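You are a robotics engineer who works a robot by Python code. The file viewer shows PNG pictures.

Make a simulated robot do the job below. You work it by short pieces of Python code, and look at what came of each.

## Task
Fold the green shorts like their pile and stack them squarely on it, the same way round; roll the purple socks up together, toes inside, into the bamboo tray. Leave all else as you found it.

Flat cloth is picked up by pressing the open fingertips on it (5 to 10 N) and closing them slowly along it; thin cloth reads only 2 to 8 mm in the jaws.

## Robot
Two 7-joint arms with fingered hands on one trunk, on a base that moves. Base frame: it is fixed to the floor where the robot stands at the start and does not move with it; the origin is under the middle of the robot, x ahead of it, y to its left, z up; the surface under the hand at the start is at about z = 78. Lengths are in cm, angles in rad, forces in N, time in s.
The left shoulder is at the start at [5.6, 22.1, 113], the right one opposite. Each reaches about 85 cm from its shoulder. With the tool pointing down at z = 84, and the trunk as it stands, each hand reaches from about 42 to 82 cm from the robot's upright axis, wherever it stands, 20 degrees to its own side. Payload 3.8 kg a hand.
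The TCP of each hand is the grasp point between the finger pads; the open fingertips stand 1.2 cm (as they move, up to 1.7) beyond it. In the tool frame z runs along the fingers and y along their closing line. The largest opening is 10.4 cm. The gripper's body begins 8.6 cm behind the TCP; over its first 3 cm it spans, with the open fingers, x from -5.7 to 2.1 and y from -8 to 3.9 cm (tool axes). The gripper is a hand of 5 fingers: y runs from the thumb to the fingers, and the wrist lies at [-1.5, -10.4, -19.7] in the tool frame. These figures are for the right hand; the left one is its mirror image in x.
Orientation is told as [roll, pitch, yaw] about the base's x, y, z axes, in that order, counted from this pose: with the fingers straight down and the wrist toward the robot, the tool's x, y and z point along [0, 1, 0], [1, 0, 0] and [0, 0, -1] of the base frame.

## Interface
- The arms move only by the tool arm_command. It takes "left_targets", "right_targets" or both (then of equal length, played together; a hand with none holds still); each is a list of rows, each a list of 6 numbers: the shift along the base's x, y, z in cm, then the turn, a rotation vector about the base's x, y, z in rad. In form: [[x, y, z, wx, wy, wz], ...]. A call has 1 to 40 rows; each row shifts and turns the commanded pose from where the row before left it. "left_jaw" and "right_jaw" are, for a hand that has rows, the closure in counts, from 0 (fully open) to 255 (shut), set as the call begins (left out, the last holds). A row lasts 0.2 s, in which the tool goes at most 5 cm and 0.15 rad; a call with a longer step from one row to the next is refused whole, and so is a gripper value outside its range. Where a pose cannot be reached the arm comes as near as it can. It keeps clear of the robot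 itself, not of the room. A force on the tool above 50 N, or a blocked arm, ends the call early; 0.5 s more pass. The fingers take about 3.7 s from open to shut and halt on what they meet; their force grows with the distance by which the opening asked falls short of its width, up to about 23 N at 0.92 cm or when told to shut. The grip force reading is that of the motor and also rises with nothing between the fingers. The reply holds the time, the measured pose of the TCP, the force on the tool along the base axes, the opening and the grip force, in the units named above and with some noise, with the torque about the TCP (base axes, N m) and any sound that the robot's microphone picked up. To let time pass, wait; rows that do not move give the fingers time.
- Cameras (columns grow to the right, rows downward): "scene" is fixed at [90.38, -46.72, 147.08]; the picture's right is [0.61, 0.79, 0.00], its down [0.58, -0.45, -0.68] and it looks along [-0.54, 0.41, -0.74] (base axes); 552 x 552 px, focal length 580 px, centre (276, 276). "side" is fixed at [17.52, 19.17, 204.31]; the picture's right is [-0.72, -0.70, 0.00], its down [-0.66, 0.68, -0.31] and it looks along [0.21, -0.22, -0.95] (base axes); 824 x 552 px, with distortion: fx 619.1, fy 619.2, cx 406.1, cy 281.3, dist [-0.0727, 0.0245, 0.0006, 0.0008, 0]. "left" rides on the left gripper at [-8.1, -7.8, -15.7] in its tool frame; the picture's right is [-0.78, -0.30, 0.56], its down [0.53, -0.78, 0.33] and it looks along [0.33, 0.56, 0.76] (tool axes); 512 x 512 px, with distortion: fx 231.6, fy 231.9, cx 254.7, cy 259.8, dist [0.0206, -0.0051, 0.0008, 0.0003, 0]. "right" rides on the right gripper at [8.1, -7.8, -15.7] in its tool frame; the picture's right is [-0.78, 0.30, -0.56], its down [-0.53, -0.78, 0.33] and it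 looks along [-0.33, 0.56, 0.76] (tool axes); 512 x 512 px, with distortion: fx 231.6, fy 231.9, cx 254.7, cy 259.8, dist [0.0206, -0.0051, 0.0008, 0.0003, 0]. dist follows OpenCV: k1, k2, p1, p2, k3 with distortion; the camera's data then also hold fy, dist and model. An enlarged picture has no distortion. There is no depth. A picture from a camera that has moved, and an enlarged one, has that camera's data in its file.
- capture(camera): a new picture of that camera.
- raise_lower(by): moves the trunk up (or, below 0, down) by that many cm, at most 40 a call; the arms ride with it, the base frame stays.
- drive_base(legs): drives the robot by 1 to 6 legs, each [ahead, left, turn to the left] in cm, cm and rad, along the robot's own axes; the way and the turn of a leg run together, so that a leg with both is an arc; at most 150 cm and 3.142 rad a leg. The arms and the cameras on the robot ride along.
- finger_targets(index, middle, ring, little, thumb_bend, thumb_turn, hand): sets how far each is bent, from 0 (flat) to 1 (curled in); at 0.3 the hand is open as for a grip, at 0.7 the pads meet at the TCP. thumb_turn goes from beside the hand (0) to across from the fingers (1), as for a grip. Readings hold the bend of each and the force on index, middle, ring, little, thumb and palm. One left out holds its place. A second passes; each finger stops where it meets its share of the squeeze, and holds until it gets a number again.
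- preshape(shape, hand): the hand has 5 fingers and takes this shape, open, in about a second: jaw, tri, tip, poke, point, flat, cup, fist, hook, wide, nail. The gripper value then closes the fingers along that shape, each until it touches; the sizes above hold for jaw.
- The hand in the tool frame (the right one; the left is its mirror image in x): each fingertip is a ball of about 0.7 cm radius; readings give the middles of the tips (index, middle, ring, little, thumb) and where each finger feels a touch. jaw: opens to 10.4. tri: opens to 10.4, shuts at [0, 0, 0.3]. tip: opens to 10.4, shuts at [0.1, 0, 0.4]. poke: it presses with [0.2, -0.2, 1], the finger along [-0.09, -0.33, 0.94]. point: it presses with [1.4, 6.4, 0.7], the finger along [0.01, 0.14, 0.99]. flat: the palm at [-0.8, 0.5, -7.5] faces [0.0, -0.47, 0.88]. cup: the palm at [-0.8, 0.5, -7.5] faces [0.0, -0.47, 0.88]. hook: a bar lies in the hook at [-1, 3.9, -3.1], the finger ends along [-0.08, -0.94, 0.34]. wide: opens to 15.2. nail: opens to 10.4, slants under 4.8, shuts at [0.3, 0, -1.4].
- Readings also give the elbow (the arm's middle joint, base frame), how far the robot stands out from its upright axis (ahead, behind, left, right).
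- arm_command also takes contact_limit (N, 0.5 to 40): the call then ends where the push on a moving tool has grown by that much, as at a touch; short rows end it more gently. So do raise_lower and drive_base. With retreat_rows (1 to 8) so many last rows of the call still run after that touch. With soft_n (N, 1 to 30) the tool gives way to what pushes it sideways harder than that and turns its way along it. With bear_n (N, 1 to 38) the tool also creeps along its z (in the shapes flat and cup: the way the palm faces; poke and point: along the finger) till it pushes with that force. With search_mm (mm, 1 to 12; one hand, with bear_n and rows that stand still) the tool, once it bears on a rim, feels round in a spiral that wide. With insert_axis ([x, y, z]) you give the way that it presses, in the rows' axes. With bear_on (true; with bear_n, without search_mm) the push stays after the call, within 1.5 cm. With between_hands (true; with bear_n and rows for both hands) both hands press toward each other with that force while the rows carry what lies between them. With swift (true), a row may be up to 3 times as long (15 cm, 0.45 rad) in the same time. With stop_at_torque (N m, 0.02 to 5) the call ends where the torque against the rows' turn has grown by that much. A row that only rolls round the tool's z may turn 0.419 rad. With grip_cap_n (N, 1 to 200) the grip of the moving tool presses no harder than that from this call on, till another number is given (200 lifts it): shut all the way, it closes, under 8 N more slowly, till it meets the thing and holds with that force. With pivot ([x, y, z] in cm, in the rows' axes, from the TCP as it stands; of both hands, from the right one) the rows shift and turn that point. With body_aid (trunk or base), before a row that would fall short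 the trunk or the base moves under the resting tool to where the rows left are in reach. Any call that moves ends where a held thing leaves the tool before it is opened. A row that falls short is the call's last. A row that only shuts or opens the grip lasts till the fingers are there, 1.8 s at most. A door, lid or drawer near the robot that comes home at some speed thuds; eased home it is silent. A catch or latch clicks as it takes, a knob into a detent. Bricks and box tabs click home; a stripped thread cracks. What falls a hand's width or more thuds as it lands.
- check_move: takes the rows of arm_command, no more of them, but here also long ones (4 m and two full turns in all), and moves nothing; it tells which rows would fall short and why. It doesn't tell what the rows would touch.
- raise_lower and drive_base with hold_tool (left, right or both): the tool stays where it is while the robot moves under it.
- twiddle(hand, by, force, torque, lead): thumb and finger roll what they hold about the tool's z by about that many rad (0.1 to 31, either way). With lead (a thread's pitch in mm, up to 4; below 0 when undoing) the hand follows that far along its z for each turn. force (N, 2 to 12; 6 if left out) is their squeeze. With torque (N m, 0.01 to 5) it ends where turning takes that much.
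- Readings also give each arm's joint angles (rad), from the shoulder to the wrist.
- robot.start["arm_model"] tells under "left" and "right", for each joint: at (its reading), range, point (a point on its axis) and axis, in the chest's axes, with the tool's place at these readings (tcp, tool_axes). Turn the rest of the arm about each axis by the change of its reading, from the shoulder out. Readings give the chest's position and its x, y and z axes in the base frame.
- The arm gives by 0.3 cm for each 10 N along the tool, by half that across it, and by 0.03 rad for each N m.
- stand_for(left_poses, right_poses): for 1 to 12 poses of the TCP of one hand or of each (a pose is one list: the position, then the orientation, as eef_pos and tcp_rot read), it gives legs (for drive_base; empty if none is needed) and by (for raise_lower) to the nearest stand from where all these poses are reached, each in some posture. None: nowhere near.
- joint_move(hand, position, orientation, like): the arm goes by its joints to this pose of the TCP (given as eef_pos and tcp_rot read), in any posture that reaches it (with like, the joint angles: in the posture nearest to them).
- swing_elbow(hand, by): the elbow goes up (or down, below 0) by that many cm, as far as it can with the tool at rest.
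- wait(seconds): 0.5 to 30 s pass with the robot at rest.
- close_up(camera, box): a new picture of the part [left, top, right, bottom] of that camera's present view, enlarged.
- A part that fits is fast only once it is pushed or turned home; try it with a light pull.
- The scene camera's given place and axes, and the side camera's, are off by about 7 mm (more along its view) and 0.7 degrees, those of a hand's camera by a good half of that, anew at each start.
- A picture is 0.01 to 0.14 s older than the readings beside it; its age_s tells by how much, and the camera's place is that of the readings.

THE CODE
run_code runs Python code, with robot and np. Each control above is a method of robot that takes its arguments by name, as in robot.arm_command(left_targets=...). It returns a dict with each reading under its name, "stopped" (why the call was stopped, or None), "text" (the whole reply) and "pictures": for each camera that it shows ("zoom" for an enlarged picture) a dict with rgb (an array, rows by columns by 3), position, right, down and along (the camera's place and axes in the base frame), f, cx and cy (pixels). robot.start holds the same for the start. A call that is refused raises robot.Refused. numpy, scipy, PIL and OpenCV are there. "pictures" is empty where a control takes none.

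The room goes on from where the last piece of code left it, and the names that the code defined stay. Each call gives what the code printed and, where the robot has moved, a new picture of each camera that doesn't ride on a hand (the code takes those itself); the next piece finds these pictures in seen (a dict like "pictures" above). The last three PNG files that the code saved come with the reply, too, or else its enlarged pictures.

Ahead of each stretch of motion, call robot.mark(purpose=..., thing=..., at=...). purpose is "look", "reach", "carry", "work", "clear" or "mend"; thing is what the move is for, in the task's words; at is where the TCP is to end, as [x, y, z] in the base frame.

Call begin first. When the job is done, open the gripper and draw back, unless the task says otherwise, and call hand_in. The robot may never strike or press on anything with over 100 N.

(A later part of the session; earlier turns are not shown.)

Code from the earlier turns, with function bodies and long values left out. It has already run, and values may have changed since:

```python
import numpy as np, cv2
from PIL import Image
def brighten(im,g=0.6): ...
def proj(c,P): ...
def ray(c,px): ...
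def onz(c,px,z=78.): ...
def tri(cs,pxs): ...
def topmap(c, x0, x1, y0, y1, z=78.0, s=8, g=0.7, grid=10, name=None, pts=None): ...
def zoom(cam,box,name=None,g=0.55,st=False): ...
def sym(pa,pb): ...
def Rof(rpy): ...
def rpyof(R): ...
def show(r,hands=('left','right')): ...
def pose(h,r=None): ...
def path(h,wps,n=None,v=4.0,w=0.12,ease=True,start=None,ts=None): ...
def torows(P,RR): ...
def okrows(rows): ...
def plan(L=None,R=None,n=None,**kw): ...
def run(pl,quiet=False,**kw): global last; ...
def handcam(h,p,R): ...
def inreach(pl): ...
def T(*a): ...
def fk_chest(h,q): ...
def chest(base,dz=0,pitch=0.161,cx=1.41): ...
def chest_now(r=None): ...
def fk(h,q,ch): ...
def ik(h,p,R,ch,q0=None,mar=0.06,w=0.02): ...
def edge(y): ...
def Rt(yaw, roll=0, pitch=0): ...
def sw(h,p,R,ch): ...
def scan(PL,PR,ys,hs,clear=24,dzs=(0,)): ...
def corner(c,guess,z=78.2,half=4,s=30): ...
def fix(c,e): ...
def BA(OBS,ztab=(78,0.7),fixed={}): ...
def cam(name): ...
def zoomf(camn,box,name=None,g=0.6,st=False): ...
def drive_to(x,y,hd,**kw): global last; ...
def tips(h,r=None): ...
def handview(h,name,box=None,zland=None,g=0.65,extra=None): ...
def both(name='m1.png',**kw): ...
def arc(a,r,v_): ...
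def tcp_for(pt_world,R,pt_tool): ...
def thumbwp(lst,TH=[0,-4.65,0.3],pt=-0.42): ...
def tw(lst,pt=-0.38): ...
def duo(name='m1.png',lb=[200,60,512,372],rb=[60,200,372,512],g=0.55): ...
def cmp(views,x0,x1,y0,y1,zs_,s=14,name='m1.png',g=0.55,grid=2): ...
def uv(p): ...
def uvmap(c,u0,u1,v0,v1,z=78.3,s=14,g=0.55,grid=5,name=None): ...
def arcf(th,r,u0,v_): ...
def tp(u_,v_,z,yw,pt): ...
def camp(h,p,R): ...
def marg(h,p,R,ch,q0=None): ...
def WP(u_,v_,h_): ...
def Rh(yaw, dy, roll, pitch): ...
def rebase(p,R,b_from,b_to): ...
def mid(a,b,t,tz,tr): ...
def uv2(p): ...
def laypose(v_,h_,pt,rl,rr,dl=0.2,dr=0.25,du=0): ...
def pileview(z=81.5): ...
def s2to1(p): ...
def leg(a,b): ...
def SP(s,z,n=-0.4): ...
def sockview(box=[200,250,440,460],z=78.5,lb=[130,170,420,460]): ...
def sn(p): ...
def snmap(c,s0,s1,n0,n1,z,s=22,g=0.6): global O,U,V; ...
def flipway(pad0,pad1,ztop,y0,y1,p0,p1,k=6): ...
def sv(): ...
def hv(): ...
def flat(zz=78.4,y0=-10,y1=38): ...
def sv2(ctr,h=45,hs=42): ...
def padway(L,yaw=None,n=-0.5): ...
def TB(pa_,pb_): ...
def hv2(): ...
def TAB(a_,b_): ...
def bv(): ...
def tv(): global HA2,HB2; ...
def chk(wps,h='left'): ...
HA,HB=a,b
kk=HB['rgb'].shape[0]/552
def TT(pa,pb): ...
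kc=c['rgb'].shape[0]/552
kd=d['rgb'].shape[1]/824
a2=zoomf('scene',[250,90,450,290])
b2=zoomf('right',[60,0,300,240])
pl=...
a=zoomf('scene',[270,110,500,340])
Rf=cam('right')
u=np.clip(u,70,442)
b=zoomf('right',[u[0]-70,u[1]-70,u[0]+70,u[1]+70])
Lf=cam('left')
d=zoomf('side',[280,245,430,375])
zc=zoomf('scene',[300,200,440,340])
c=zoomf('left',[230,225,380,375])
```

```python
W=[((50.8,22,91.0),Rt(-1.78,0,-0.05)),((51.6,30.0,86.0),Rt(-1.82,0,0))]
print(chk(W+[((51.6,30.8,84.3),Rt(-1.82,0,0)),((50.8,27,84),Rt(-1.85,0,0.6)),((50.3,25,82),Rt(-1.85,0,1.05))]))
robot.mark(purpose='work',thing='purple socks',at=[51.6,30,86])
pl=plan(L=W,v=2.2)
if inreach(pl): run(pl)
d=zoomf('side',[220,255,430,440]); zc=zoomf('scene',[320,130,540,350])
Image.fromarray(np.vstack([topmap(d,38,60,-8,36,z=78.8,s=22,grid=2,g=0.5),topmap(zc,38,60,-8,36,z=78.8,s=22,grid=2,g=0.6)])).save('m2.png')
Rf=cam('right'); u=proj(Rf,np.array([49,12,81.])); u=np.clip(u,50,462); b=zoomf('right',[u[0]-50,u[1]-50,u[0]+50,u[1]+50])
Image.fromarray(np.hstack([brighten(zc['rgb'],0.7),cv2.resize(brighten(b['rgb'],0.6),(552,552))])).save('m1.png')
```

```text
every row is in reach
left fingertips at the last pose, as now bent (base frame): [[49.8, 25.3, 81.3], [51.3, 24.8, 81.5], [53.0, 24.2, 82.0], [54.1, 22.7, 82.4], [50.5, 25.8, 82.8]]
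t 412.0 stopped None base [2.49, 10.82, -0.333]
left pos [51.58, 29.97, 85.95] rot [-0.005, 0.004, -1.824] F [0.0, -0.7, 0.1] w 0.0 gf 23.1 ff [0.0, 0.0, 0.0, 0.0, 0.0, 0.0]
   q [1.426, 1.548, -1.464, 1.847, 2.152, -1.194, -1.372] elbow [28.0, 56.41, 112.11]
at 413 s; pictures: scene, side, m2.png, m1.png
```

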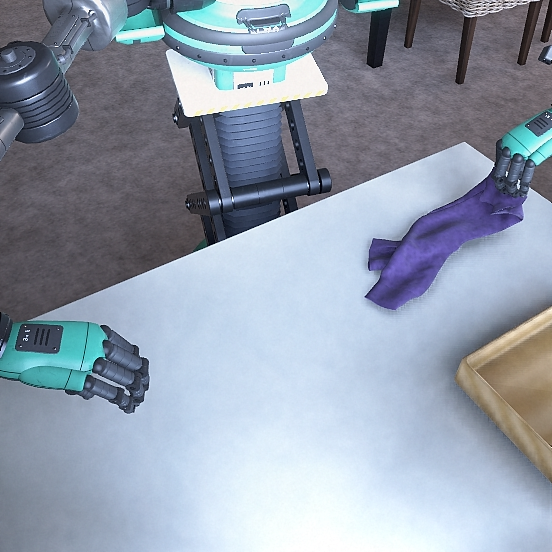

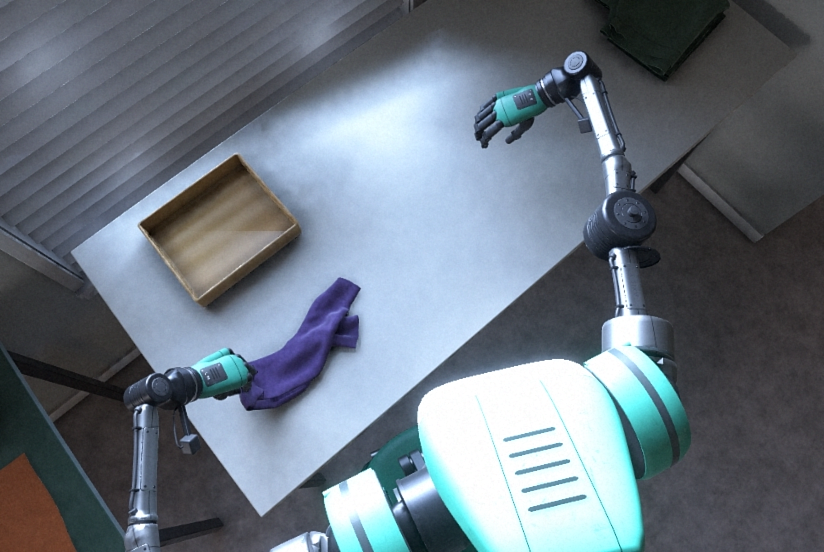

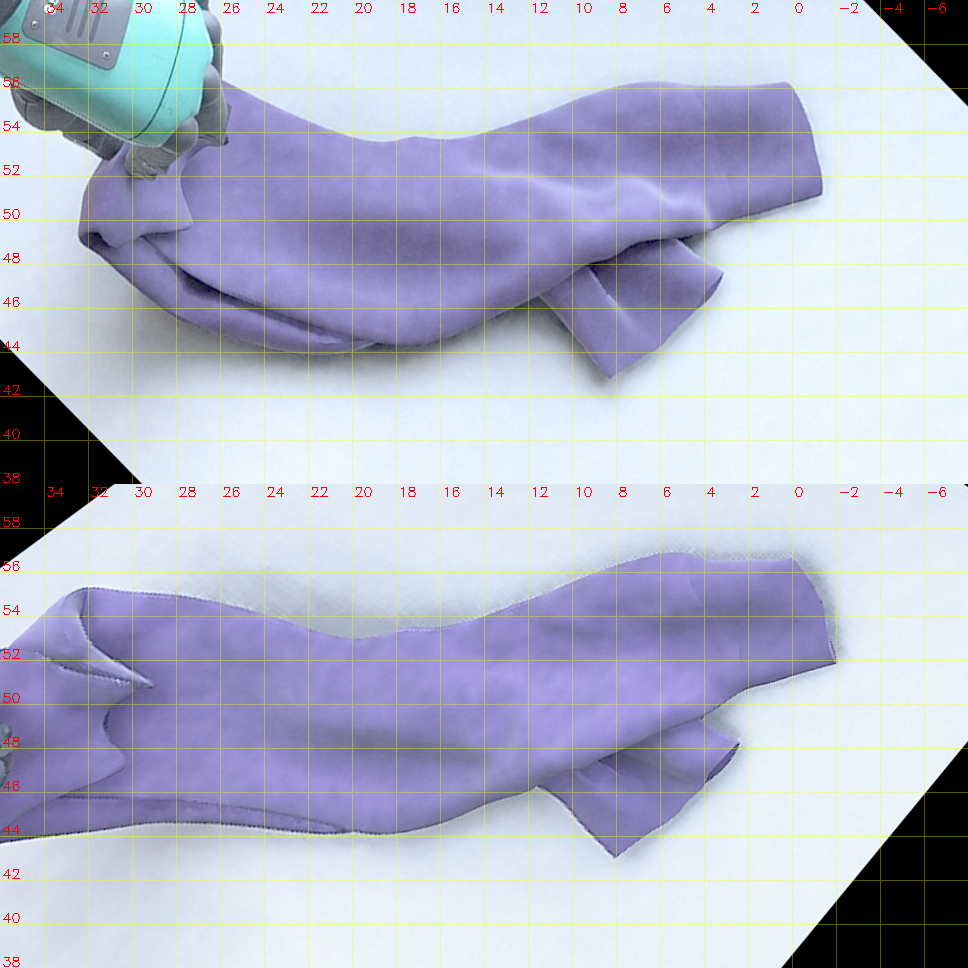

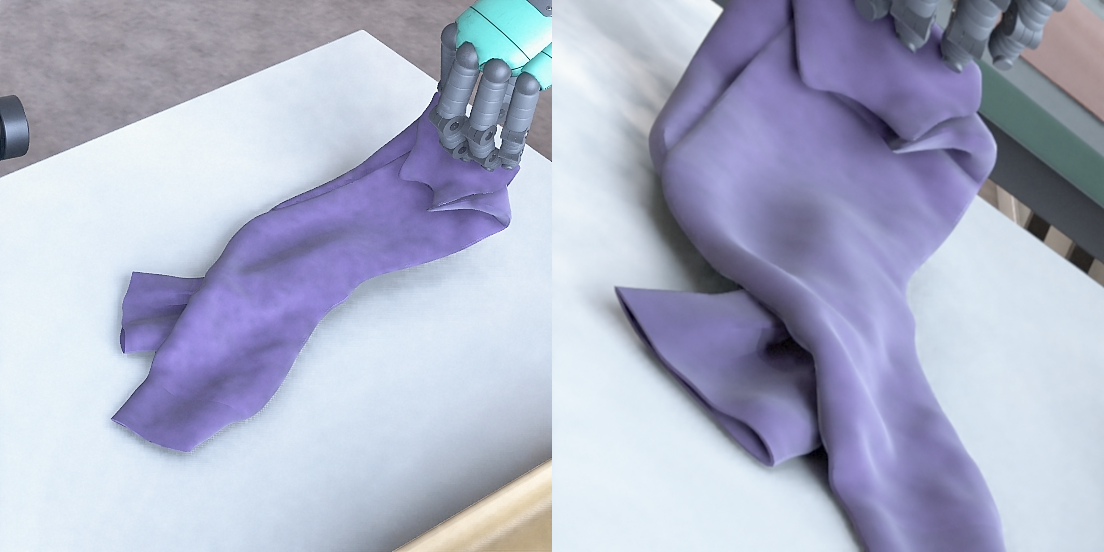

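```python
Rf=cam('right'); u=proj(Rf,np.array([47.5,8,79.])); b=zoomf('right',[u[0]-30,u[1]-30,u[0]+30,u[1]+30])
Lf=cam('left'); u=proj(Lf,np.array([47.5,10,79.])); print(u); c=zoomf('left',[u[0]-55,u[1]-55,u[0]+55,u[1]+55])
Image.fromarray(np.hstack([cv2.resize(brighten(b['rgb'],0.5),(640,640)),cv2.resize(brighten(c['rgb'],0.5),(640,640))])).save('m1.png')
S=cam('side'); u=proj(S,np.array([49,9,79.])); d=zoomf('side',[u[0]-60,u[1]-40,u[0]+60,u[1]+40])
Sc=cam('scene'); u=proj(Sc,np.array([49,9,79.])); a=zoomf('scene',[u[0]-50,u[1]-50,u[0]+50,u[1]+50])
def enh(im):
    g=im.astype(np.float32)[...,1]; m=(im[...,2].astype(int)-im[...,1])>18
    lo,hi=np.percentile(g[m],[1,99.5]); return np.repeat((np.clip((g-lo)/(hi-lo),0,1)*255).astype(np.uint8)[...,None],3,2)
Image.fromarray(np.hstack([enh(d['rgb']),enh(a['rgb'])])).save('m2.png')
Image.fromarray(cv2.resize(brighten(Lf['rgb'],0.6),(768,768))).save('m3.png')
```

```text
[236.10960411 198.52582518]
Traceback (most recent call last):
  File "code180", line 9, in <module>
    Image.fromarray(np.hstack([enh(d['rgb']),enh(a['rgb'])])).save('m2.png')
                    ~~~~~~~~~^^^^^^^^^^^^^^^^^^^^^^^^^^^^^^^
ValueError: all the input array dimensions except for the concatenation axis must match exactly, but along dimension 0, the array at index 0 has size 549 and the array at index 1 has size 552
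at 414 s; pictures: m1.png
```

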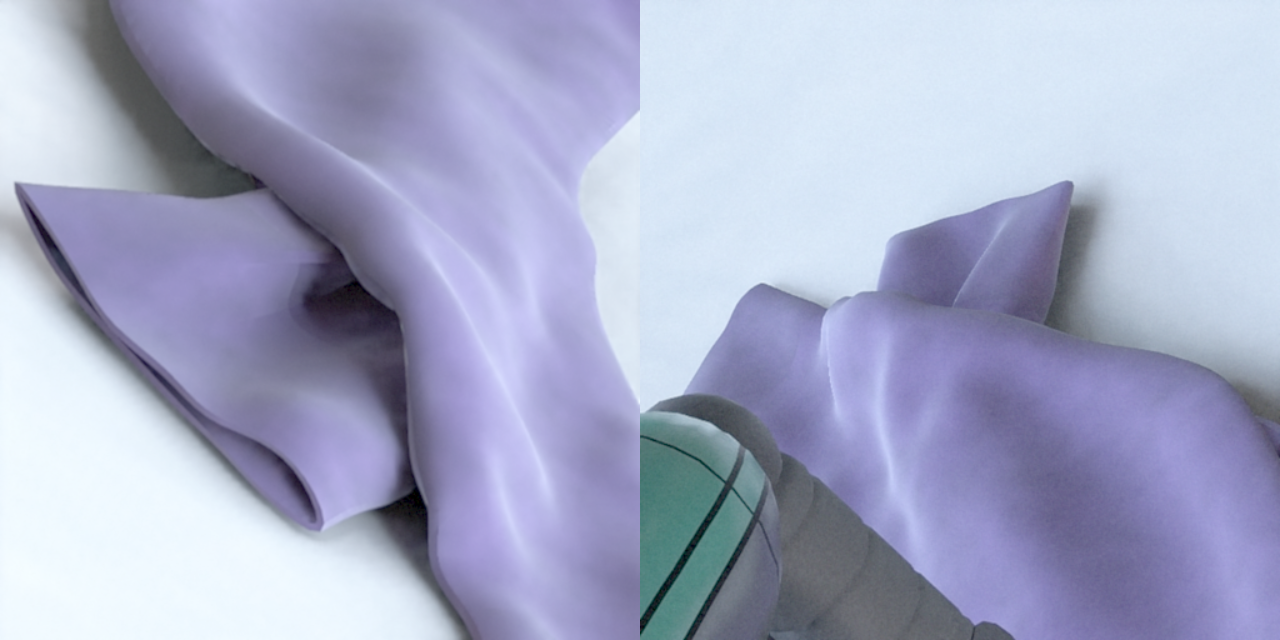

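```python
T0=np.array([52.5,33.0,77.6]); FT=-1.88; F=np.array([np.cos(FT),np.sin(FT),0]); N=np.array([-np.sin(FT),np.cos(FT),0])
p,R_=pose('left'); pad=p+R_@[0,0,0.35]; print(pad,(pad-T0)@F,(pad-T0)@N)
W=padway([(4.2,84.3,0.06,-1.84,0),(6.2,83.9,0.40,-1.86,0),(8.2,83.4,0.72,-1.87,0)])
robot.mark(purpose='work',thing='purple socks',at=[float(x) for x in W[-1][0]])
pl=plan(L=W,v=1.4,w=0.1)
if inreach(pl): run(pl,contact_limit=6)
def lk(ctr,h=32,hs=42):
    ctr=np.array(ctr,float)
    Sc=cam('scene'); u=np.clip(proj(Sc,ctr),hs,552-hs); a=zoomf('scene',[u[0]-hs,u[1]-hs,u[0]+hs,u[1]+hs])
    Rf=cam('right'); u=np.clip(proj(Rf,ctr),h,512-h); b=zoomf('right',[u[0]-h,u[1]-h,u[0]+h,u[1]+h])
    Lf=cam('left'); u=np.clip(proj(Lf,ctr),110,402); c=zoomf('left',[u[0]-110,u[1]-110,u[0]+110,u[1]+110])
    S=cam('side'); u=proj(S,ctr); d=zoomf('side',[u[0]-105,u[1]-70,u[0]+105,u[1]+70])
    Image.fromarray(np.hstack([cv2.resize(brighten(a['rgb'],0.65),(552,552)),cv2.resize(brighten(b['rgb'],0.55),(552,552))])).save('m1.png')
    tm=topmap(d,ctr[0]-10,ctr[0]+10,ctr[1]-10,ctr[1]+10,z=ctr[2],s=27.6,grid=2,g=0.5)
    Image.fromarray(np.hstack([cv2.resize(brighten(c['rgb'],0.55),(552,552)),cv2.resize(tm,(552,552))])).save('m2.png')
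    return a,b,c,d
Z=lk(SP(7,81,0))
```

```text
[51.57865651 29.97179373 85.60000717] 3.1649621902229024 0.04383381230371446
t 416.6 stopped None base [2.49, 10.82, -0.333]
left pos [49.96, 24.96, 83.74] rot [0.01, 0.716, -1.866] F [1.0, 0.6, 0.8] w 0.0 gf 23.0 ff [0.0, 0.0, 0.0, 0.1, 0.0, 0.0]
   q [1.6, 1.168, -1.641, 2.079, 1.382, -1.48, -0.611] elbow [36.87, 49.69, 110.61]
at 417 s; pictures: scene, side, m1.png, m2.png
```

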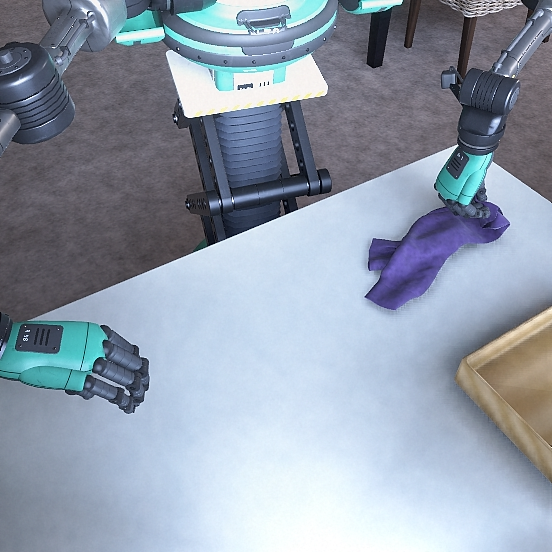

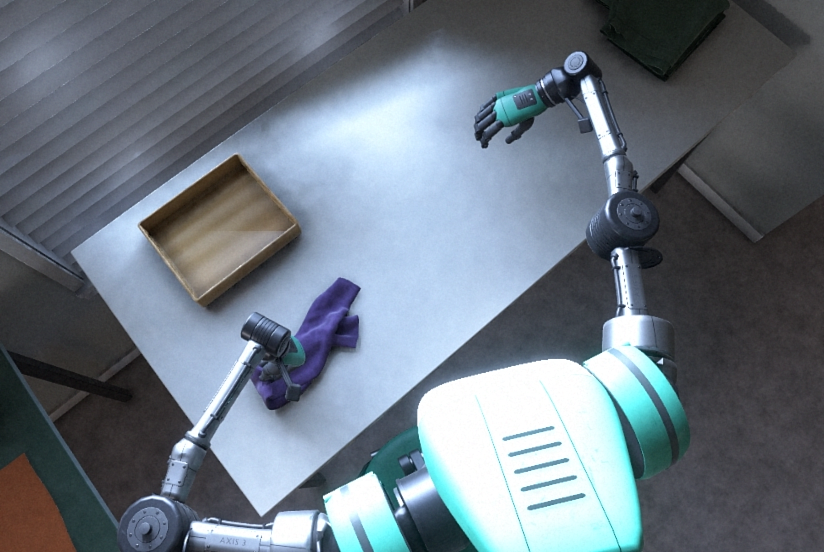

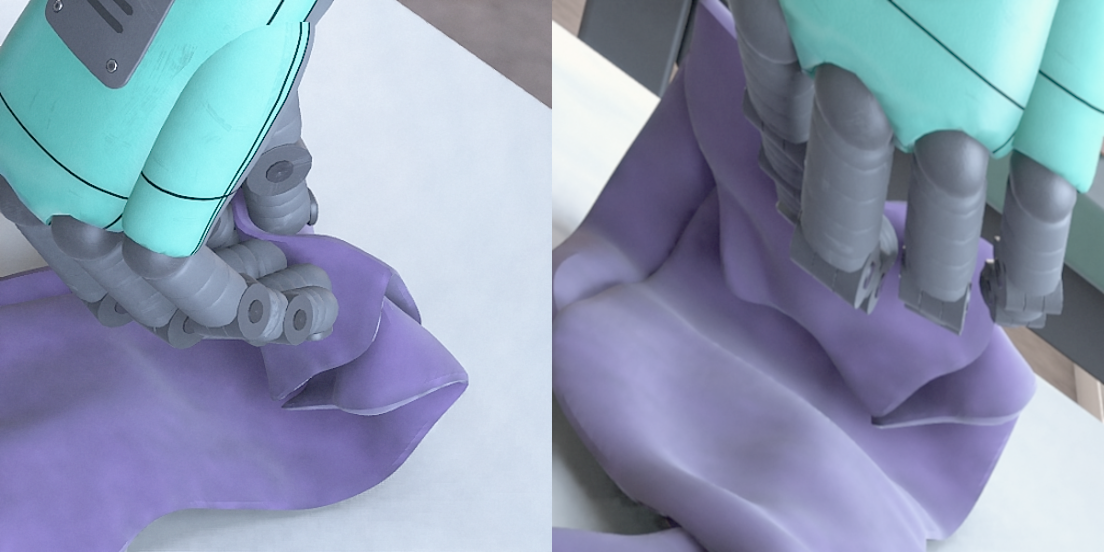

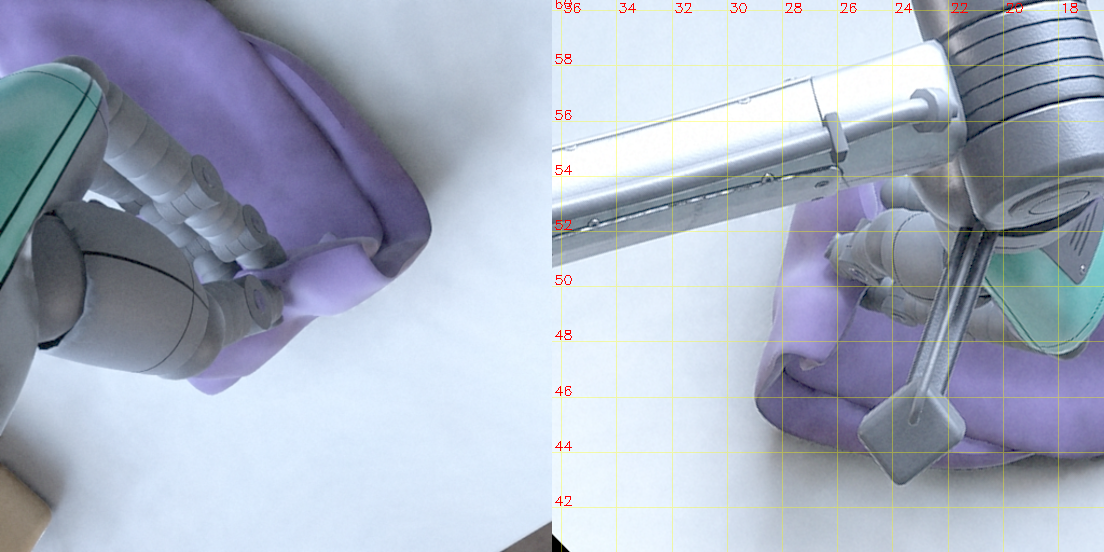

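```python
a,b,c,d=Z; kb=b['rgb'].shape[0]/552; ka=a['rgb'].shape[0]/552
def S2(pa,pb):
    p,e=T(a,np.array(pa,float)*ka,b,(np.array(pb,float)-[552,0])*kb); print(p,e,'s %.1f n %.1f'%((p-T0)@F,(p-T0)@N))
S2((285,407),(873,422)); S2((467,381),(1034,395)); S2((272,398),(872,410)); S2((388,270),(990,243))
for t in tips('left'): print(t.round(1),'s %.1f n %.1f'%((t-T0)@F,(t-T0)@N))
for zz in (79.5,80.5,81.5):
    p=onz(b,(np.array((738.,296))-[552,0])*kb,zz); print(zz,p.round(1),'s %.1f n %.1f'%((p-T0)@F,(p-T0)@N))
```

```text
[52.2 25.4 78.7] [[-0.0, -6.0], [2.0, 6.0]] s 7.3 n 2.0
[56.  26.9 81.3] [[-0.0, -0.0], [-0.0, 0.0]] s 4.7 n 5.2
[52.  24.9 79.1] [[-0.0, -6.0], [2.0, 6.0]] s 7.9 n 2.0
[53.5 25.6 84.1] [[-1.0, -6.0], [2.0, 7.0]] s 6.7 n 3.2
[49.4 25.1 83.1] s 8.5 n -0.6
[50.9 24.6 83.2] s 8.5 n 1.0
[52.6 24.1 83.8] s 8.5 n 2.8
[53.8 22.9 84.5] s 9.3 n 4.3
[50.3 25.9 84. ] s 7.5 n 0.1
79.5 [48.4 25.8 79.5] s 8.1 n -1.8
80.5 [47.9 22.8 80.5] s 11.1 n -1.3
81.5 [47.5 19.8 81.5] s 14.1 n -0.7
at 417 s; pictures: none, as the robot has not moved
```

```python
W=padway([(9.9,83.0,0.91,-1.87,-0.1),(11.2,82.0,1.05,-1.87,-0.2)])
robot.mark(purpose='work',thing='purple socks',at=[float(x) for x in W[-1][0]])
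pl=plan(L=W,v=1.2,w=0.09)
if inreach(pl): run(pl,contact_limit=6)
Z=lk(SP(8,80.5,0))
```

```text
t 418.5 stopped None base [2.49, 10.82, -0.333]
left pos [48.78, 22.01, 82.16] rot [-0.009, 1.054, -1.875] F [2.0, 0.7, 1.6] w 0.0 gf 22.8 ff [0.1, 0.0, 0.1, 0.0, 0.0, 0.0]
   q [1.576, 0.84, -1.744, 1.981, 1.215, -1.733, -0.356] elbow [41.89, 41.7, 108.81]
at 419 s; pictures: scene, side, m1.png, m2.png
```

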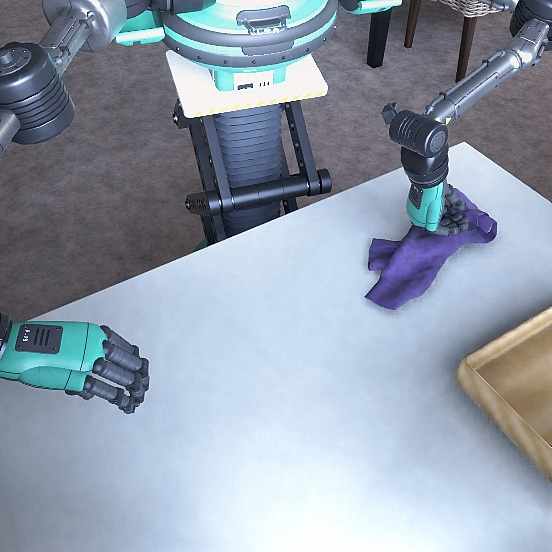

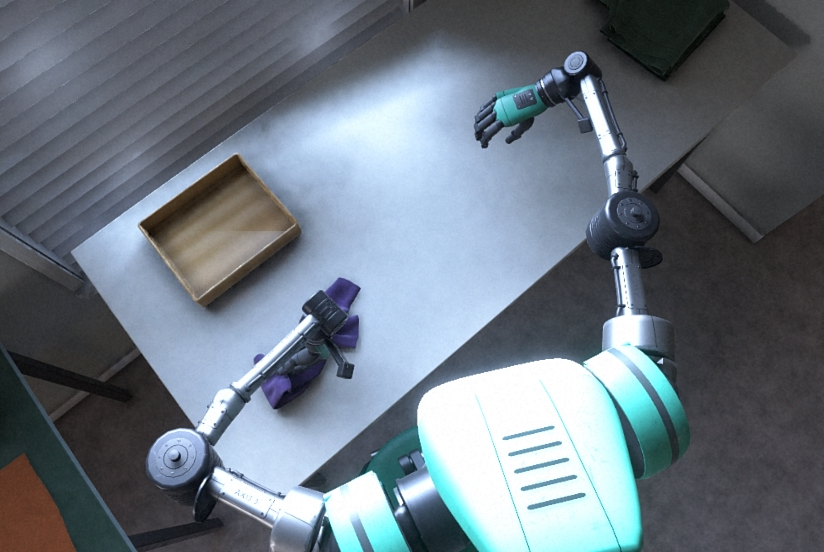

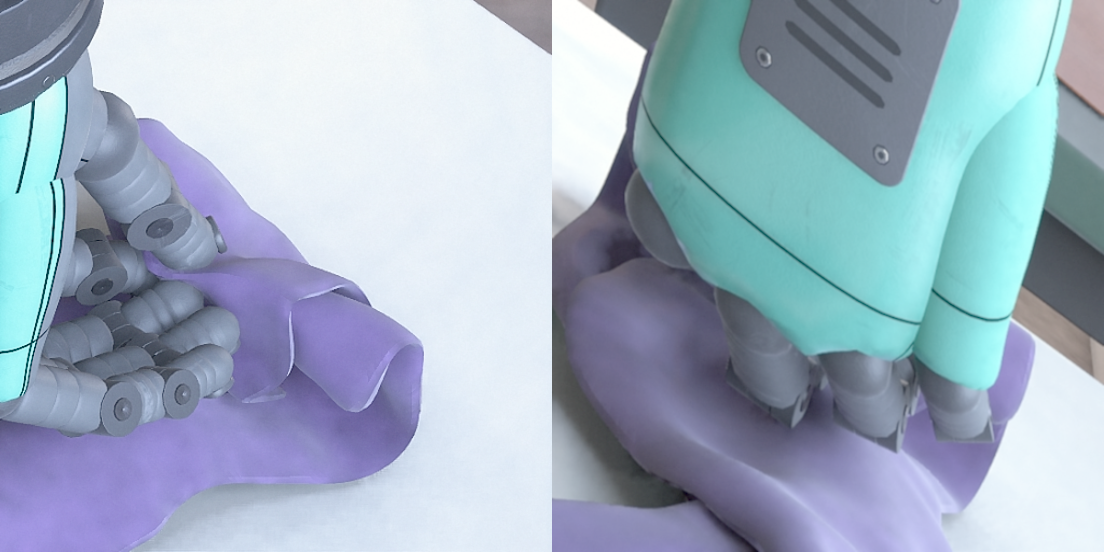

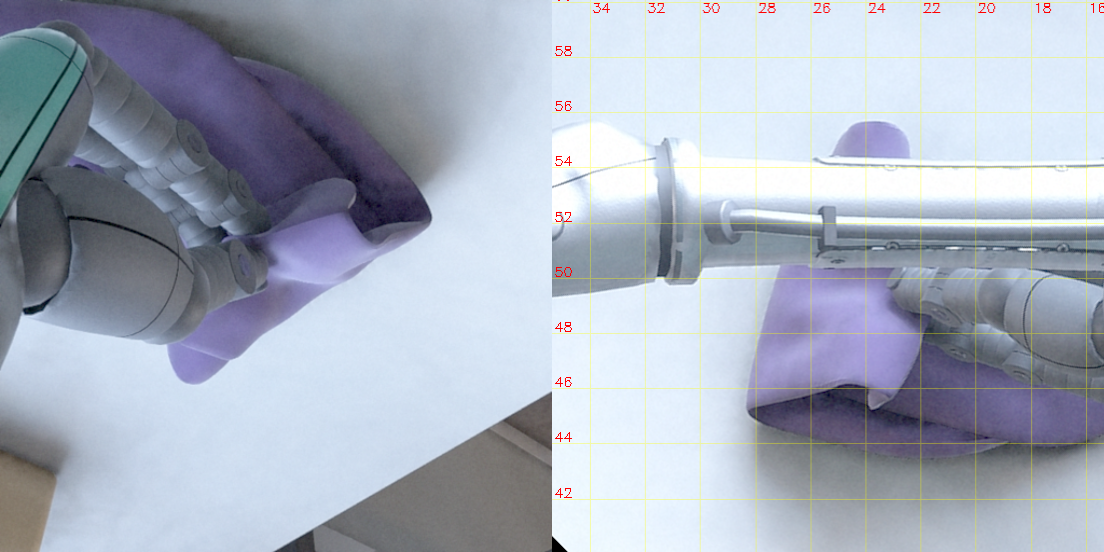

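```python
a,b,c,d=Z; ka=a['rgb'].shape[0]/552; kc=c['rgb'].shape[0]/552
def SN(p): return '%s s %.1f n %.1f'%(np.round(p,1),(p-T0)@F,(p-T0)@N)
for px,zs in (((240,402),(78.7,79.2)),((285,398),(78.7,79.5)),((293,368),(80,81)),((292,303),(82,83)),((345,283),(82,83)),((360,410),(79,80,81)),((415,345),(81,82)),((400,460),(78.3,79))):
    for zz in zs: print(px,SN(onz(a,np.array(px,float)*ka,zz)))
for t in tips('left'): print(SN(t))
Sc=cam('scene'); u=proj(Sc,SP(8.5,80.3,2.5)); a2=zoomf('scene',[u[0]-25,u[1]-25,u[0]+25,u[1]+25])
Lf=cam('left'); u=proj(Lf,SP(9,80.5,-1)); c2=zoomf('left',[u[0]-60,u[1]-60,u[0]+60,u[1]+60])
Image.fromarray(np.hstack([cv2.resize(brighten(a2['rgb'],0.65),(640,640)),cv2.resize(brighten(c2['rgb'],0.45),(640,640))])).save('m1.png')
```

```text
(240, 402) [51.6 22.7 78.7] s 10.1 n 2.3
(240, 402) [51.9 22.2 79.2] s 10.5 n 2.7
(285, 398) [52.2 23.8 78.7] s 8.9 n 2.5
(285, 398) [52.7 23.  79.5] s 9.5 n 3.2
(293, 368) [52.3 23.5 80. ] s 9.1 n 2.7
(293, 368) [52.9 22.4 81. ] s 9.9 n 3.6
(292, 303) [51.8 23.3 82. ] s 9.5 n 2.3
(292, 303) [52.4 22.2 83. ] s 10.3 n 3.2
(345, 283) [52.1 25.  82. ] s 7.7 n 2.1
(345, 283) [52.7 23.9 83. ] s 8.6 n 3.0
(360, 410) [53.9 24.7 79. ] s 7.5 n 3.8
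(360, 410) [54.4 23.6 80. ] s 8.3 n 4.7
(360, 410) [54.9 22.6 81. ] s 9.2 n 5.5
(415, 345) [54.2 25.6 81. ] s 6.5 n 3.8
(415, 345) [54.7 24.5 82. ] s 7.4 n 4.7
(400, 460) [55.3 24.8 78.3] s 7.0 n 5.2
(400, 460) [55.7 24.  79. ] s 7.6 n 5.8
[48.3 22.4 81.6] s 11.4 n -0.8
[49.8 21.8 81.6] s 11.5 n 0.8
[51.4 21.1 82.1] s 11.6 n 2.6
[52.5 19.7 82.6] s 12.6 n 4.1
[49.  22.7 82.8] s 10.9 n -0.2
at 419 s; pictures: m1.png
```

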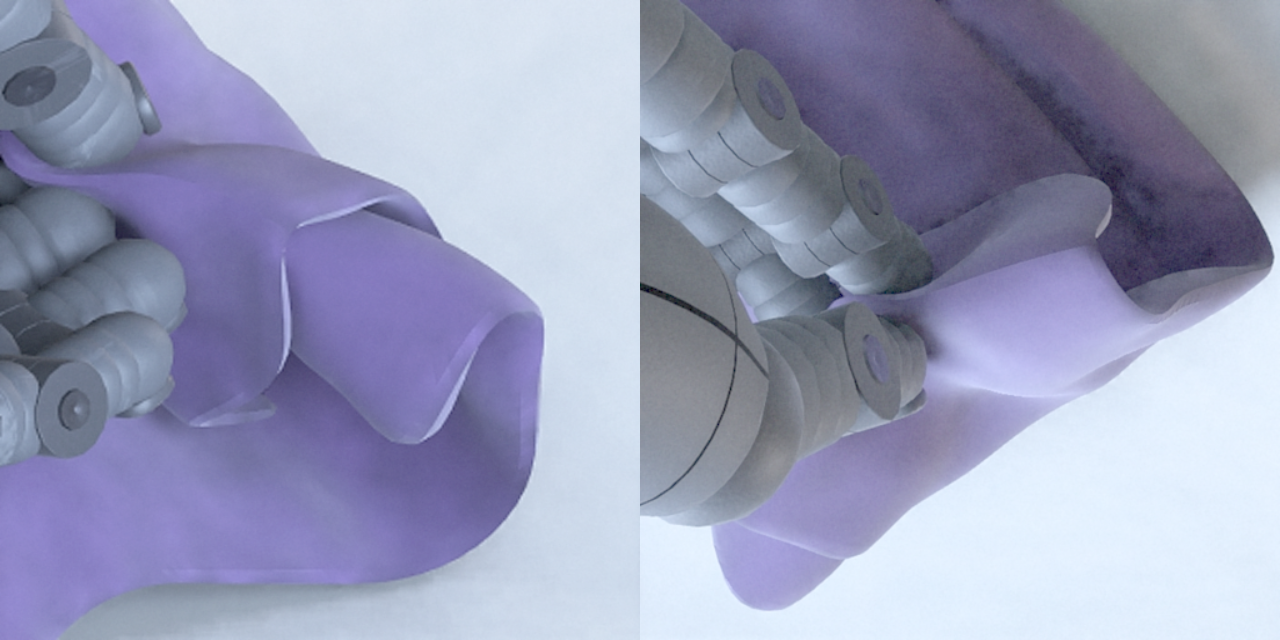

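```python
W=padway([(12.4,81.75,1.07,-1.87,-0.3)])
pl=plan(L=W,n=3,ease=False)
if inreach(pl): run(pl,contact_limit=6)
robot.mark(purpose='clear',thing='purple socks',at=[float(x) for x in SP(15.5,86,-0.3)])
rows=[list(np.r_[F*0.17+[0,0,0.13],0,0,0])]*3
r=robot.arm_command(left_targets=[[float(x) for x in r_] for r_ in rows],left_jaw=195); last=r; show(r,['left'])
W=padway([(14.6,82.7,1.03,-1.87,-0.3),(15.6,86.0,0.85,-1.87,-0.3)])
pl=plan(L=W,v=1.4,w=0.1)
if inreach(pl): run(pl)
Z=lk(SP(10,80,0))
```

```text
t 419.5 stopped None base [2.49, 10.82, -0.333]
left pos [48.33, 21.13, 81.92] rot [0.004, 1.065, -1.864] F [2.1, 0.5, 1.7] w 0.0 gf 22.9 ff [0.0, 0.0, 0.1, 0.0, 0.0, 0.0]
   q [1.567, 0.805, -1.744, 1.974, 1.21, -1.747, -0.325] elbow [42.19, 40.8, 108.48]
t 420.6 stopped None base [2.49, 10.82, -0.333]
left pos [48.19, 20.62, 82.34] rot [0.004, 1.065, -1.864] F [1.8, 0.6, 1.8] w 2.48 gf 0.0 ff [0.1, 0.0, 0.1, 0.0, 0.0, 0.0]
   q [1.571, 0.792, -1.737, 1.972, 1.218, -1.758, -0.318] elbow [42.39, 40.41, 108.59]
t 422.4 stopped None base [2.49, 10.82, -0.333]
left pos [47.39, 18.0, 86.19] rot [0.003, 0.854, -1.873] F [1.7, 0.1, 1.7] w 2.52 gf 0.1 ff [0.0, 0.0, 0.1, 0.1, 0.0, 0.0]
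   q [1.599, 0.869, -1.592, 2.047, 1.36, -1.693, -0.361] elbow [41.71, 42.39, 109.8]
at 422 s; pictures: scene, side, m1.png, m2.png
```

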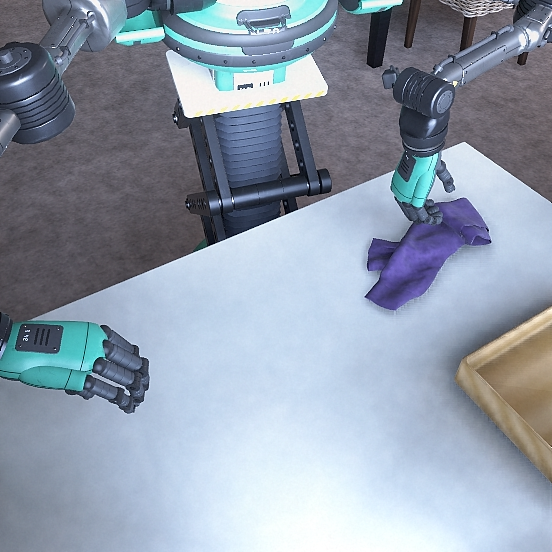

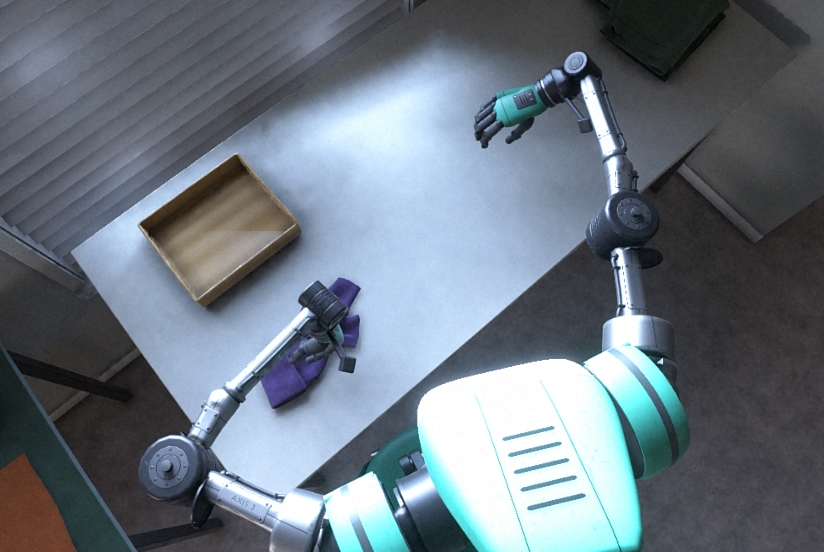

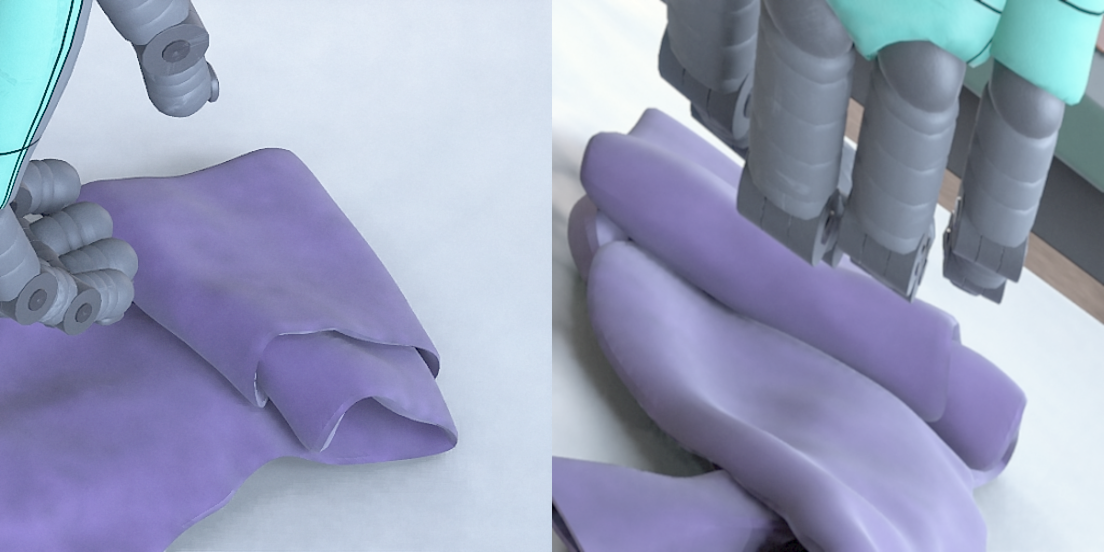

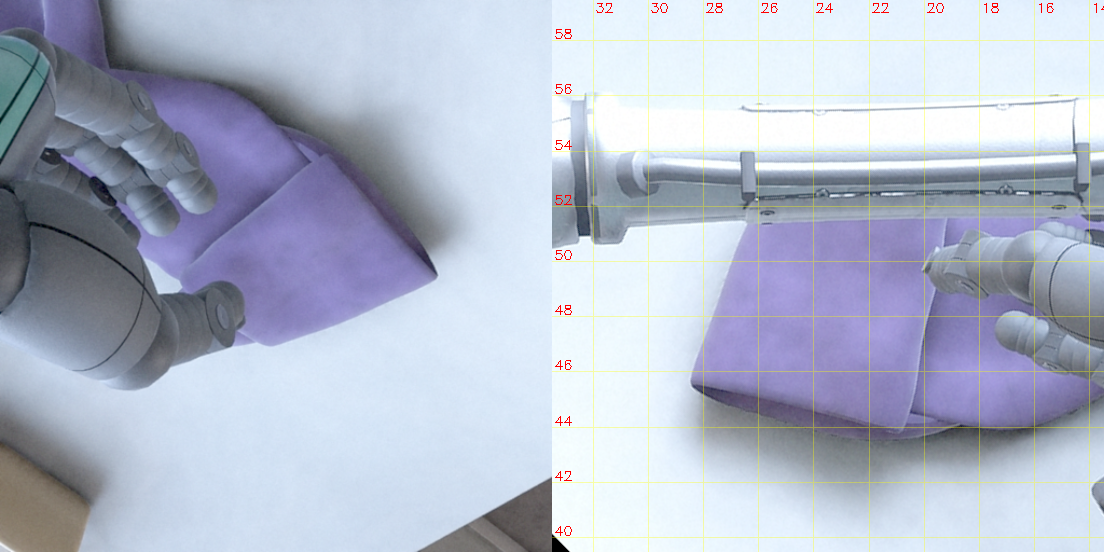

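```python
a,b,c,d=Z; ka=a['rgb'].shape[0]/552; kc=c['rgb'].shape[0]/552; kb=b['rgb'].shape[0]/552
def P3(c1,p1,c2,p2):
    p,e=T(c1,np.array(p1,float)*c1['rgb'].shape[0]/552,c2,np.array(p2,float)*c2['rgb'].shape[0]/552); print(SN(p),e)
P3(a,(280,150),c,(436,275))
P3(a,(280,150),b,(650-552,108))
P3(a,(272,335),b,(945-552,330))
P3(a,(362,398),b,(1022-552,395))
P3(a,(318,448),b,(985-552,470))
P3(a,(85,185),b,(590-552,145))
P3(a,(85,185),c,(330,155))
print(SN(onz(a,np.array((455.,440))*ka,78.5)), SN(onz(a,np.array((438.,365))*ka,78.8)))
Image.fromarray(np.hstack([topmap(a,40,60,12,32,z=79.5,s=27,grid=2,g=0.6),topmap(c,40,60,12,32,z=79.5,s=27,grid=2,g=0.5)])).save('m1.png')
```

```text
[45.3 28.9 78.9] s 6.1 n -5.6 [[7.0, -4.0], [-2.0, -4.0]]
[45.3 28.5 79.3] s 6.5 n -5.5 [[-1.0, -6.0], [3.0, 7.0]]
[51.6 20.2 81.4] s 12.5 n 3.0 [[-0.0, -3.0], [1.0, 3.0]]
[54.1 21.  80.7] s 10.9 n 5.2 [[-0.0, -7.0], [2.0, 7.0]]
[53.7 20.5 78.8] s 11.5 n 4.9 [[-0.0, -2.0], [1.0, 2.0]]
[43.7 22.3 79.9] s 12.9 n -5.1 [[-0.0, -1.0], [1.0, 2.0]]
[43.7 21.8 79.9] s 13.3 n -5.0 [[-13.0, 4.0], [2.0, 8.0]]
[55.5 23.8 78.5] s 7.8 n 5.6 [53.5 25.4 78.8] s 6.9 n 3.3
at 422 s; pictures: m1.png
```

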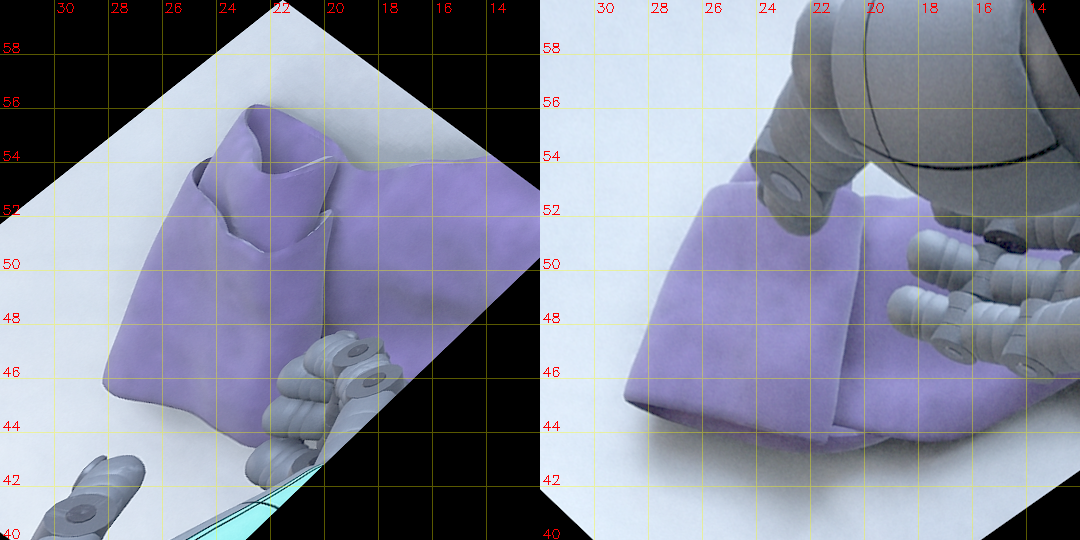

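```python
def thumb_pose(s,n,z,yaw,pitch,w):
    R_=Rt(yaw,0,pitch); th=np.array([0,-(w/2+0.85),0.28])
    return tcp_for(SP(s,z,n),R_,th),R_
yw=-1.9
G3=thumb_pose(5.1,-0.6,78.8,yw,-0.45,3.2)
A1=thumb_pose(4.6,-0.6,81.5,yw,-0.42,3.2)
W=padway([(12.5,86.5,0.45,-1.88,-0.4),(8.5,85.3,-0.1,-1.9,-0.5)])+[A1,G3]
robot.mark(purpose='reach',thing='purple socks',at=[float(x) for x in G3[0]])
pl=plan(L=W[:-1],v=2.2,w=0.135); print(len(pl['left_targets']))
if inreach(pl):
    run(pl,left_jaw=176)
    pl=plan(L=[G3],n=4,ease=False)
    if inreach(pl): run(pl,contact_limit=4)
for t in tips('left'): print(SN(t))
Z=lk(SP(9,80,0))
```

```text
13
t 425.3 stopped None base [2.49, 10.82, -0.333]
left pos [49.93, 26.78, 82.79] rot [-0.002, -0.424, -1.897] F [-0.4, -0.9, -0.4] w 3.15 gf 0.0 ff [0.0, 0.0, 0.1, 0.0, 0.1, 0.0]
   q [1.206, 1.464, -1.47, 1.639, 2.646, -1.211, -1.862] elbow [29.7, 55.39, 110.08]
t 426.8 stopped None base [2.49, 10.82, -0.333]
left pos [49.65, 26.33, 80.1] rot [-0.003, -0.45, -1.897] F [-0.4, -0.9, 1.0] w 3.16 gf 0.1 ff [0.0, 0.1, 0.0, 0.0, 1.1, 0.0]
   q [1.15, 1.415, -1.485, 1.587, 2.684, -1.196, -1.939] elbow [30.51, 54.81, 109.01]
[48.4 24.4 80.7] s 9.4 n -1.3
[50.  23.9 80.7] s 9.5 n 0.4
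[51.5 23.4 81.1] s 9.5 n 2.0
[53.1 23.2 82.3] s 9.1 n 3.6
[50.3 28.3 78.8] s 5.2 n -0.7
at 427 s; pictures: scene, side, m1.png, m2.png
```

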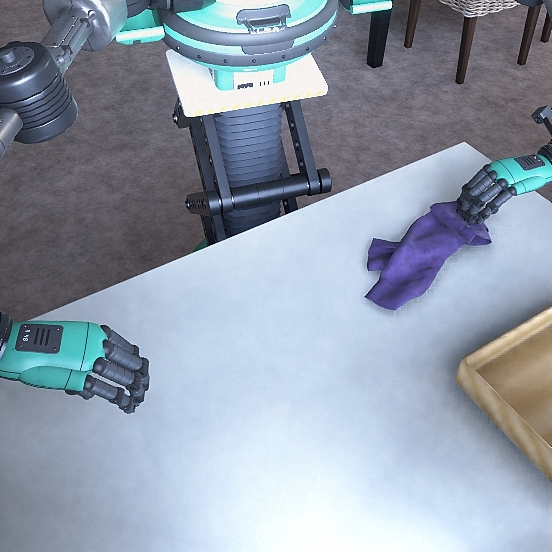

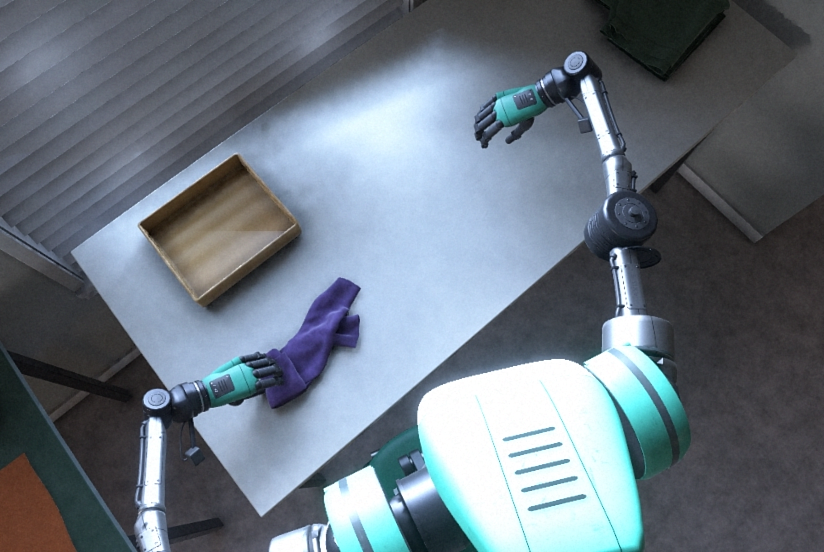

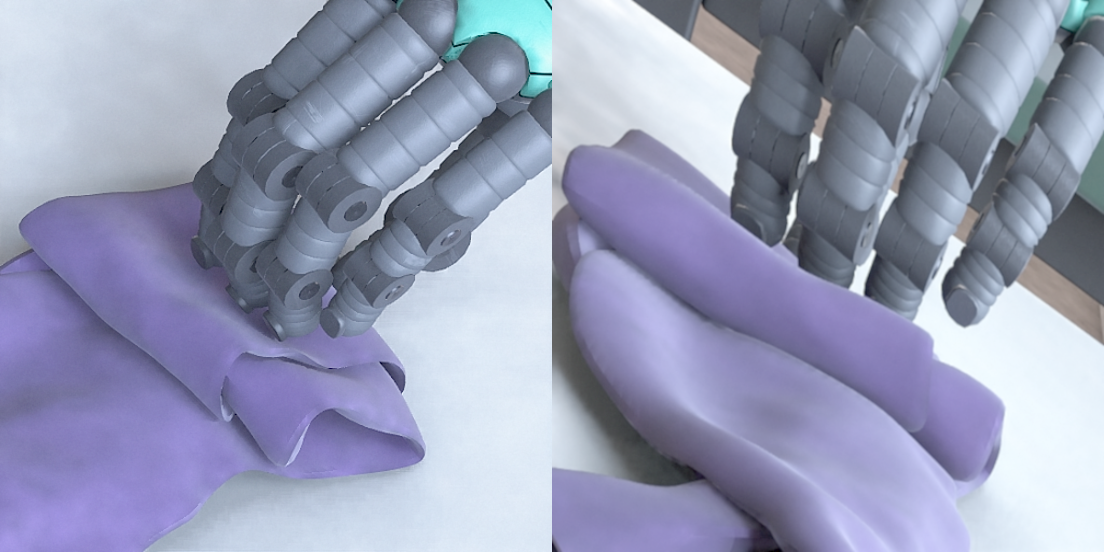

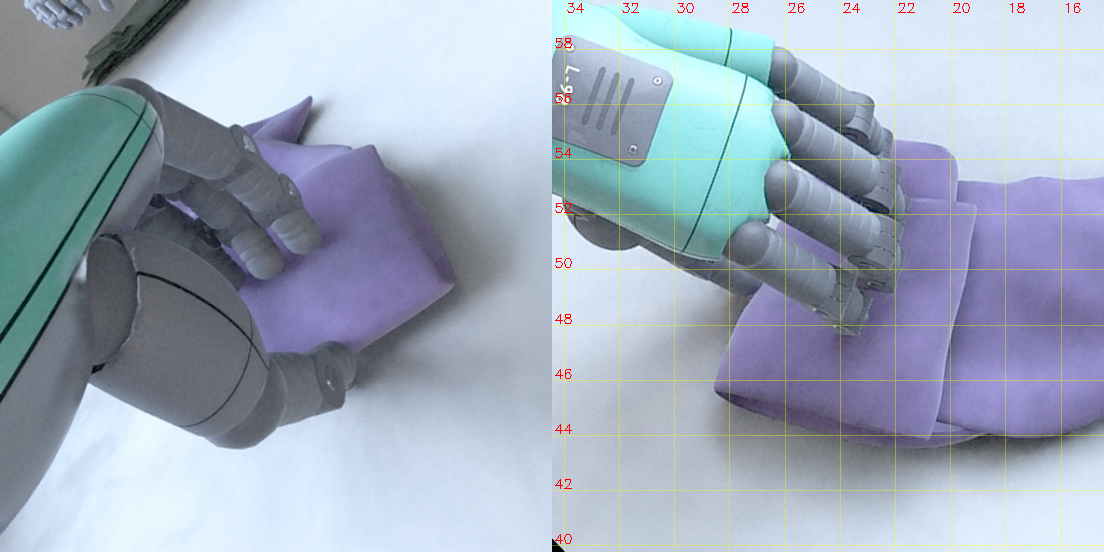

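```python
E3=thumb_pose(8.2,-0.65,78.78,yw,-0.55,-0.1)
robot.mark(purpose='work',thing='purple socks',at=[float(x) for x in E3[0]])
pl=plan(L=[E3],n=6,ease=False); pl['left_targets']+= [[0.]*6]*2
if inreach(pl): run(pl,left_jaw=255)
for t in tips('left'): print(SN(t))
W=padway([(9.3,81.6,-0.32,-1.88,-0.5),(11.0,83.7,0.0,-1.84,-0.3)])
pl=plan(L=W,v=1.4,w=0.1)
if inreach(pl): run(pl)
Z=lk(SP(12,81,0))
```

```text
t 428.8 stopped None base [2.49, 10.81, -0.333]
left pos [49.21, 24.83, 79.68] rot [0.003, -0.548, -1.906] F [-0.2, -1.1, 4.4] w 0.0 gf 22.7 ff [0.0, 0.0, 0.1, 0.0, 1.4, 0.0]
   q [1.161, 1.372, -1.55, 1.539, 2.798, -1.216, -2.033] elbow [31.31, 54.08, 108.2]
[48.3 24.3 79.5] s 9.5 n -1.4
[50.  23.9 79.6] s 9.5 n 0.4
[51.8 23.8 79.7] s 9.0 n 2.1
[53.3 23.9 80.8] s 8.4 n 3.5
[49.4 25.6 78.7] s 7.9 n -0.7
t 431.1 stopped None base [2.49, 10.82, -0.333]
left pos [48.91, 22.68, 83.8] rot [0.005, 0.0, -1.834] F [-0.3, -0.4, -0.2] w 0.0 gf 22.9 ff [0.0, 0.0, 0.1, 0.0, 0.0, 0.0]
   q [1.374, 1.454, -1.468, 1.984, 2.035, -1.033, -1.19] elbow [30.3, 55.1, 111.0]
at 431 s; pictures: scene, side, m1.png, m2.png
```

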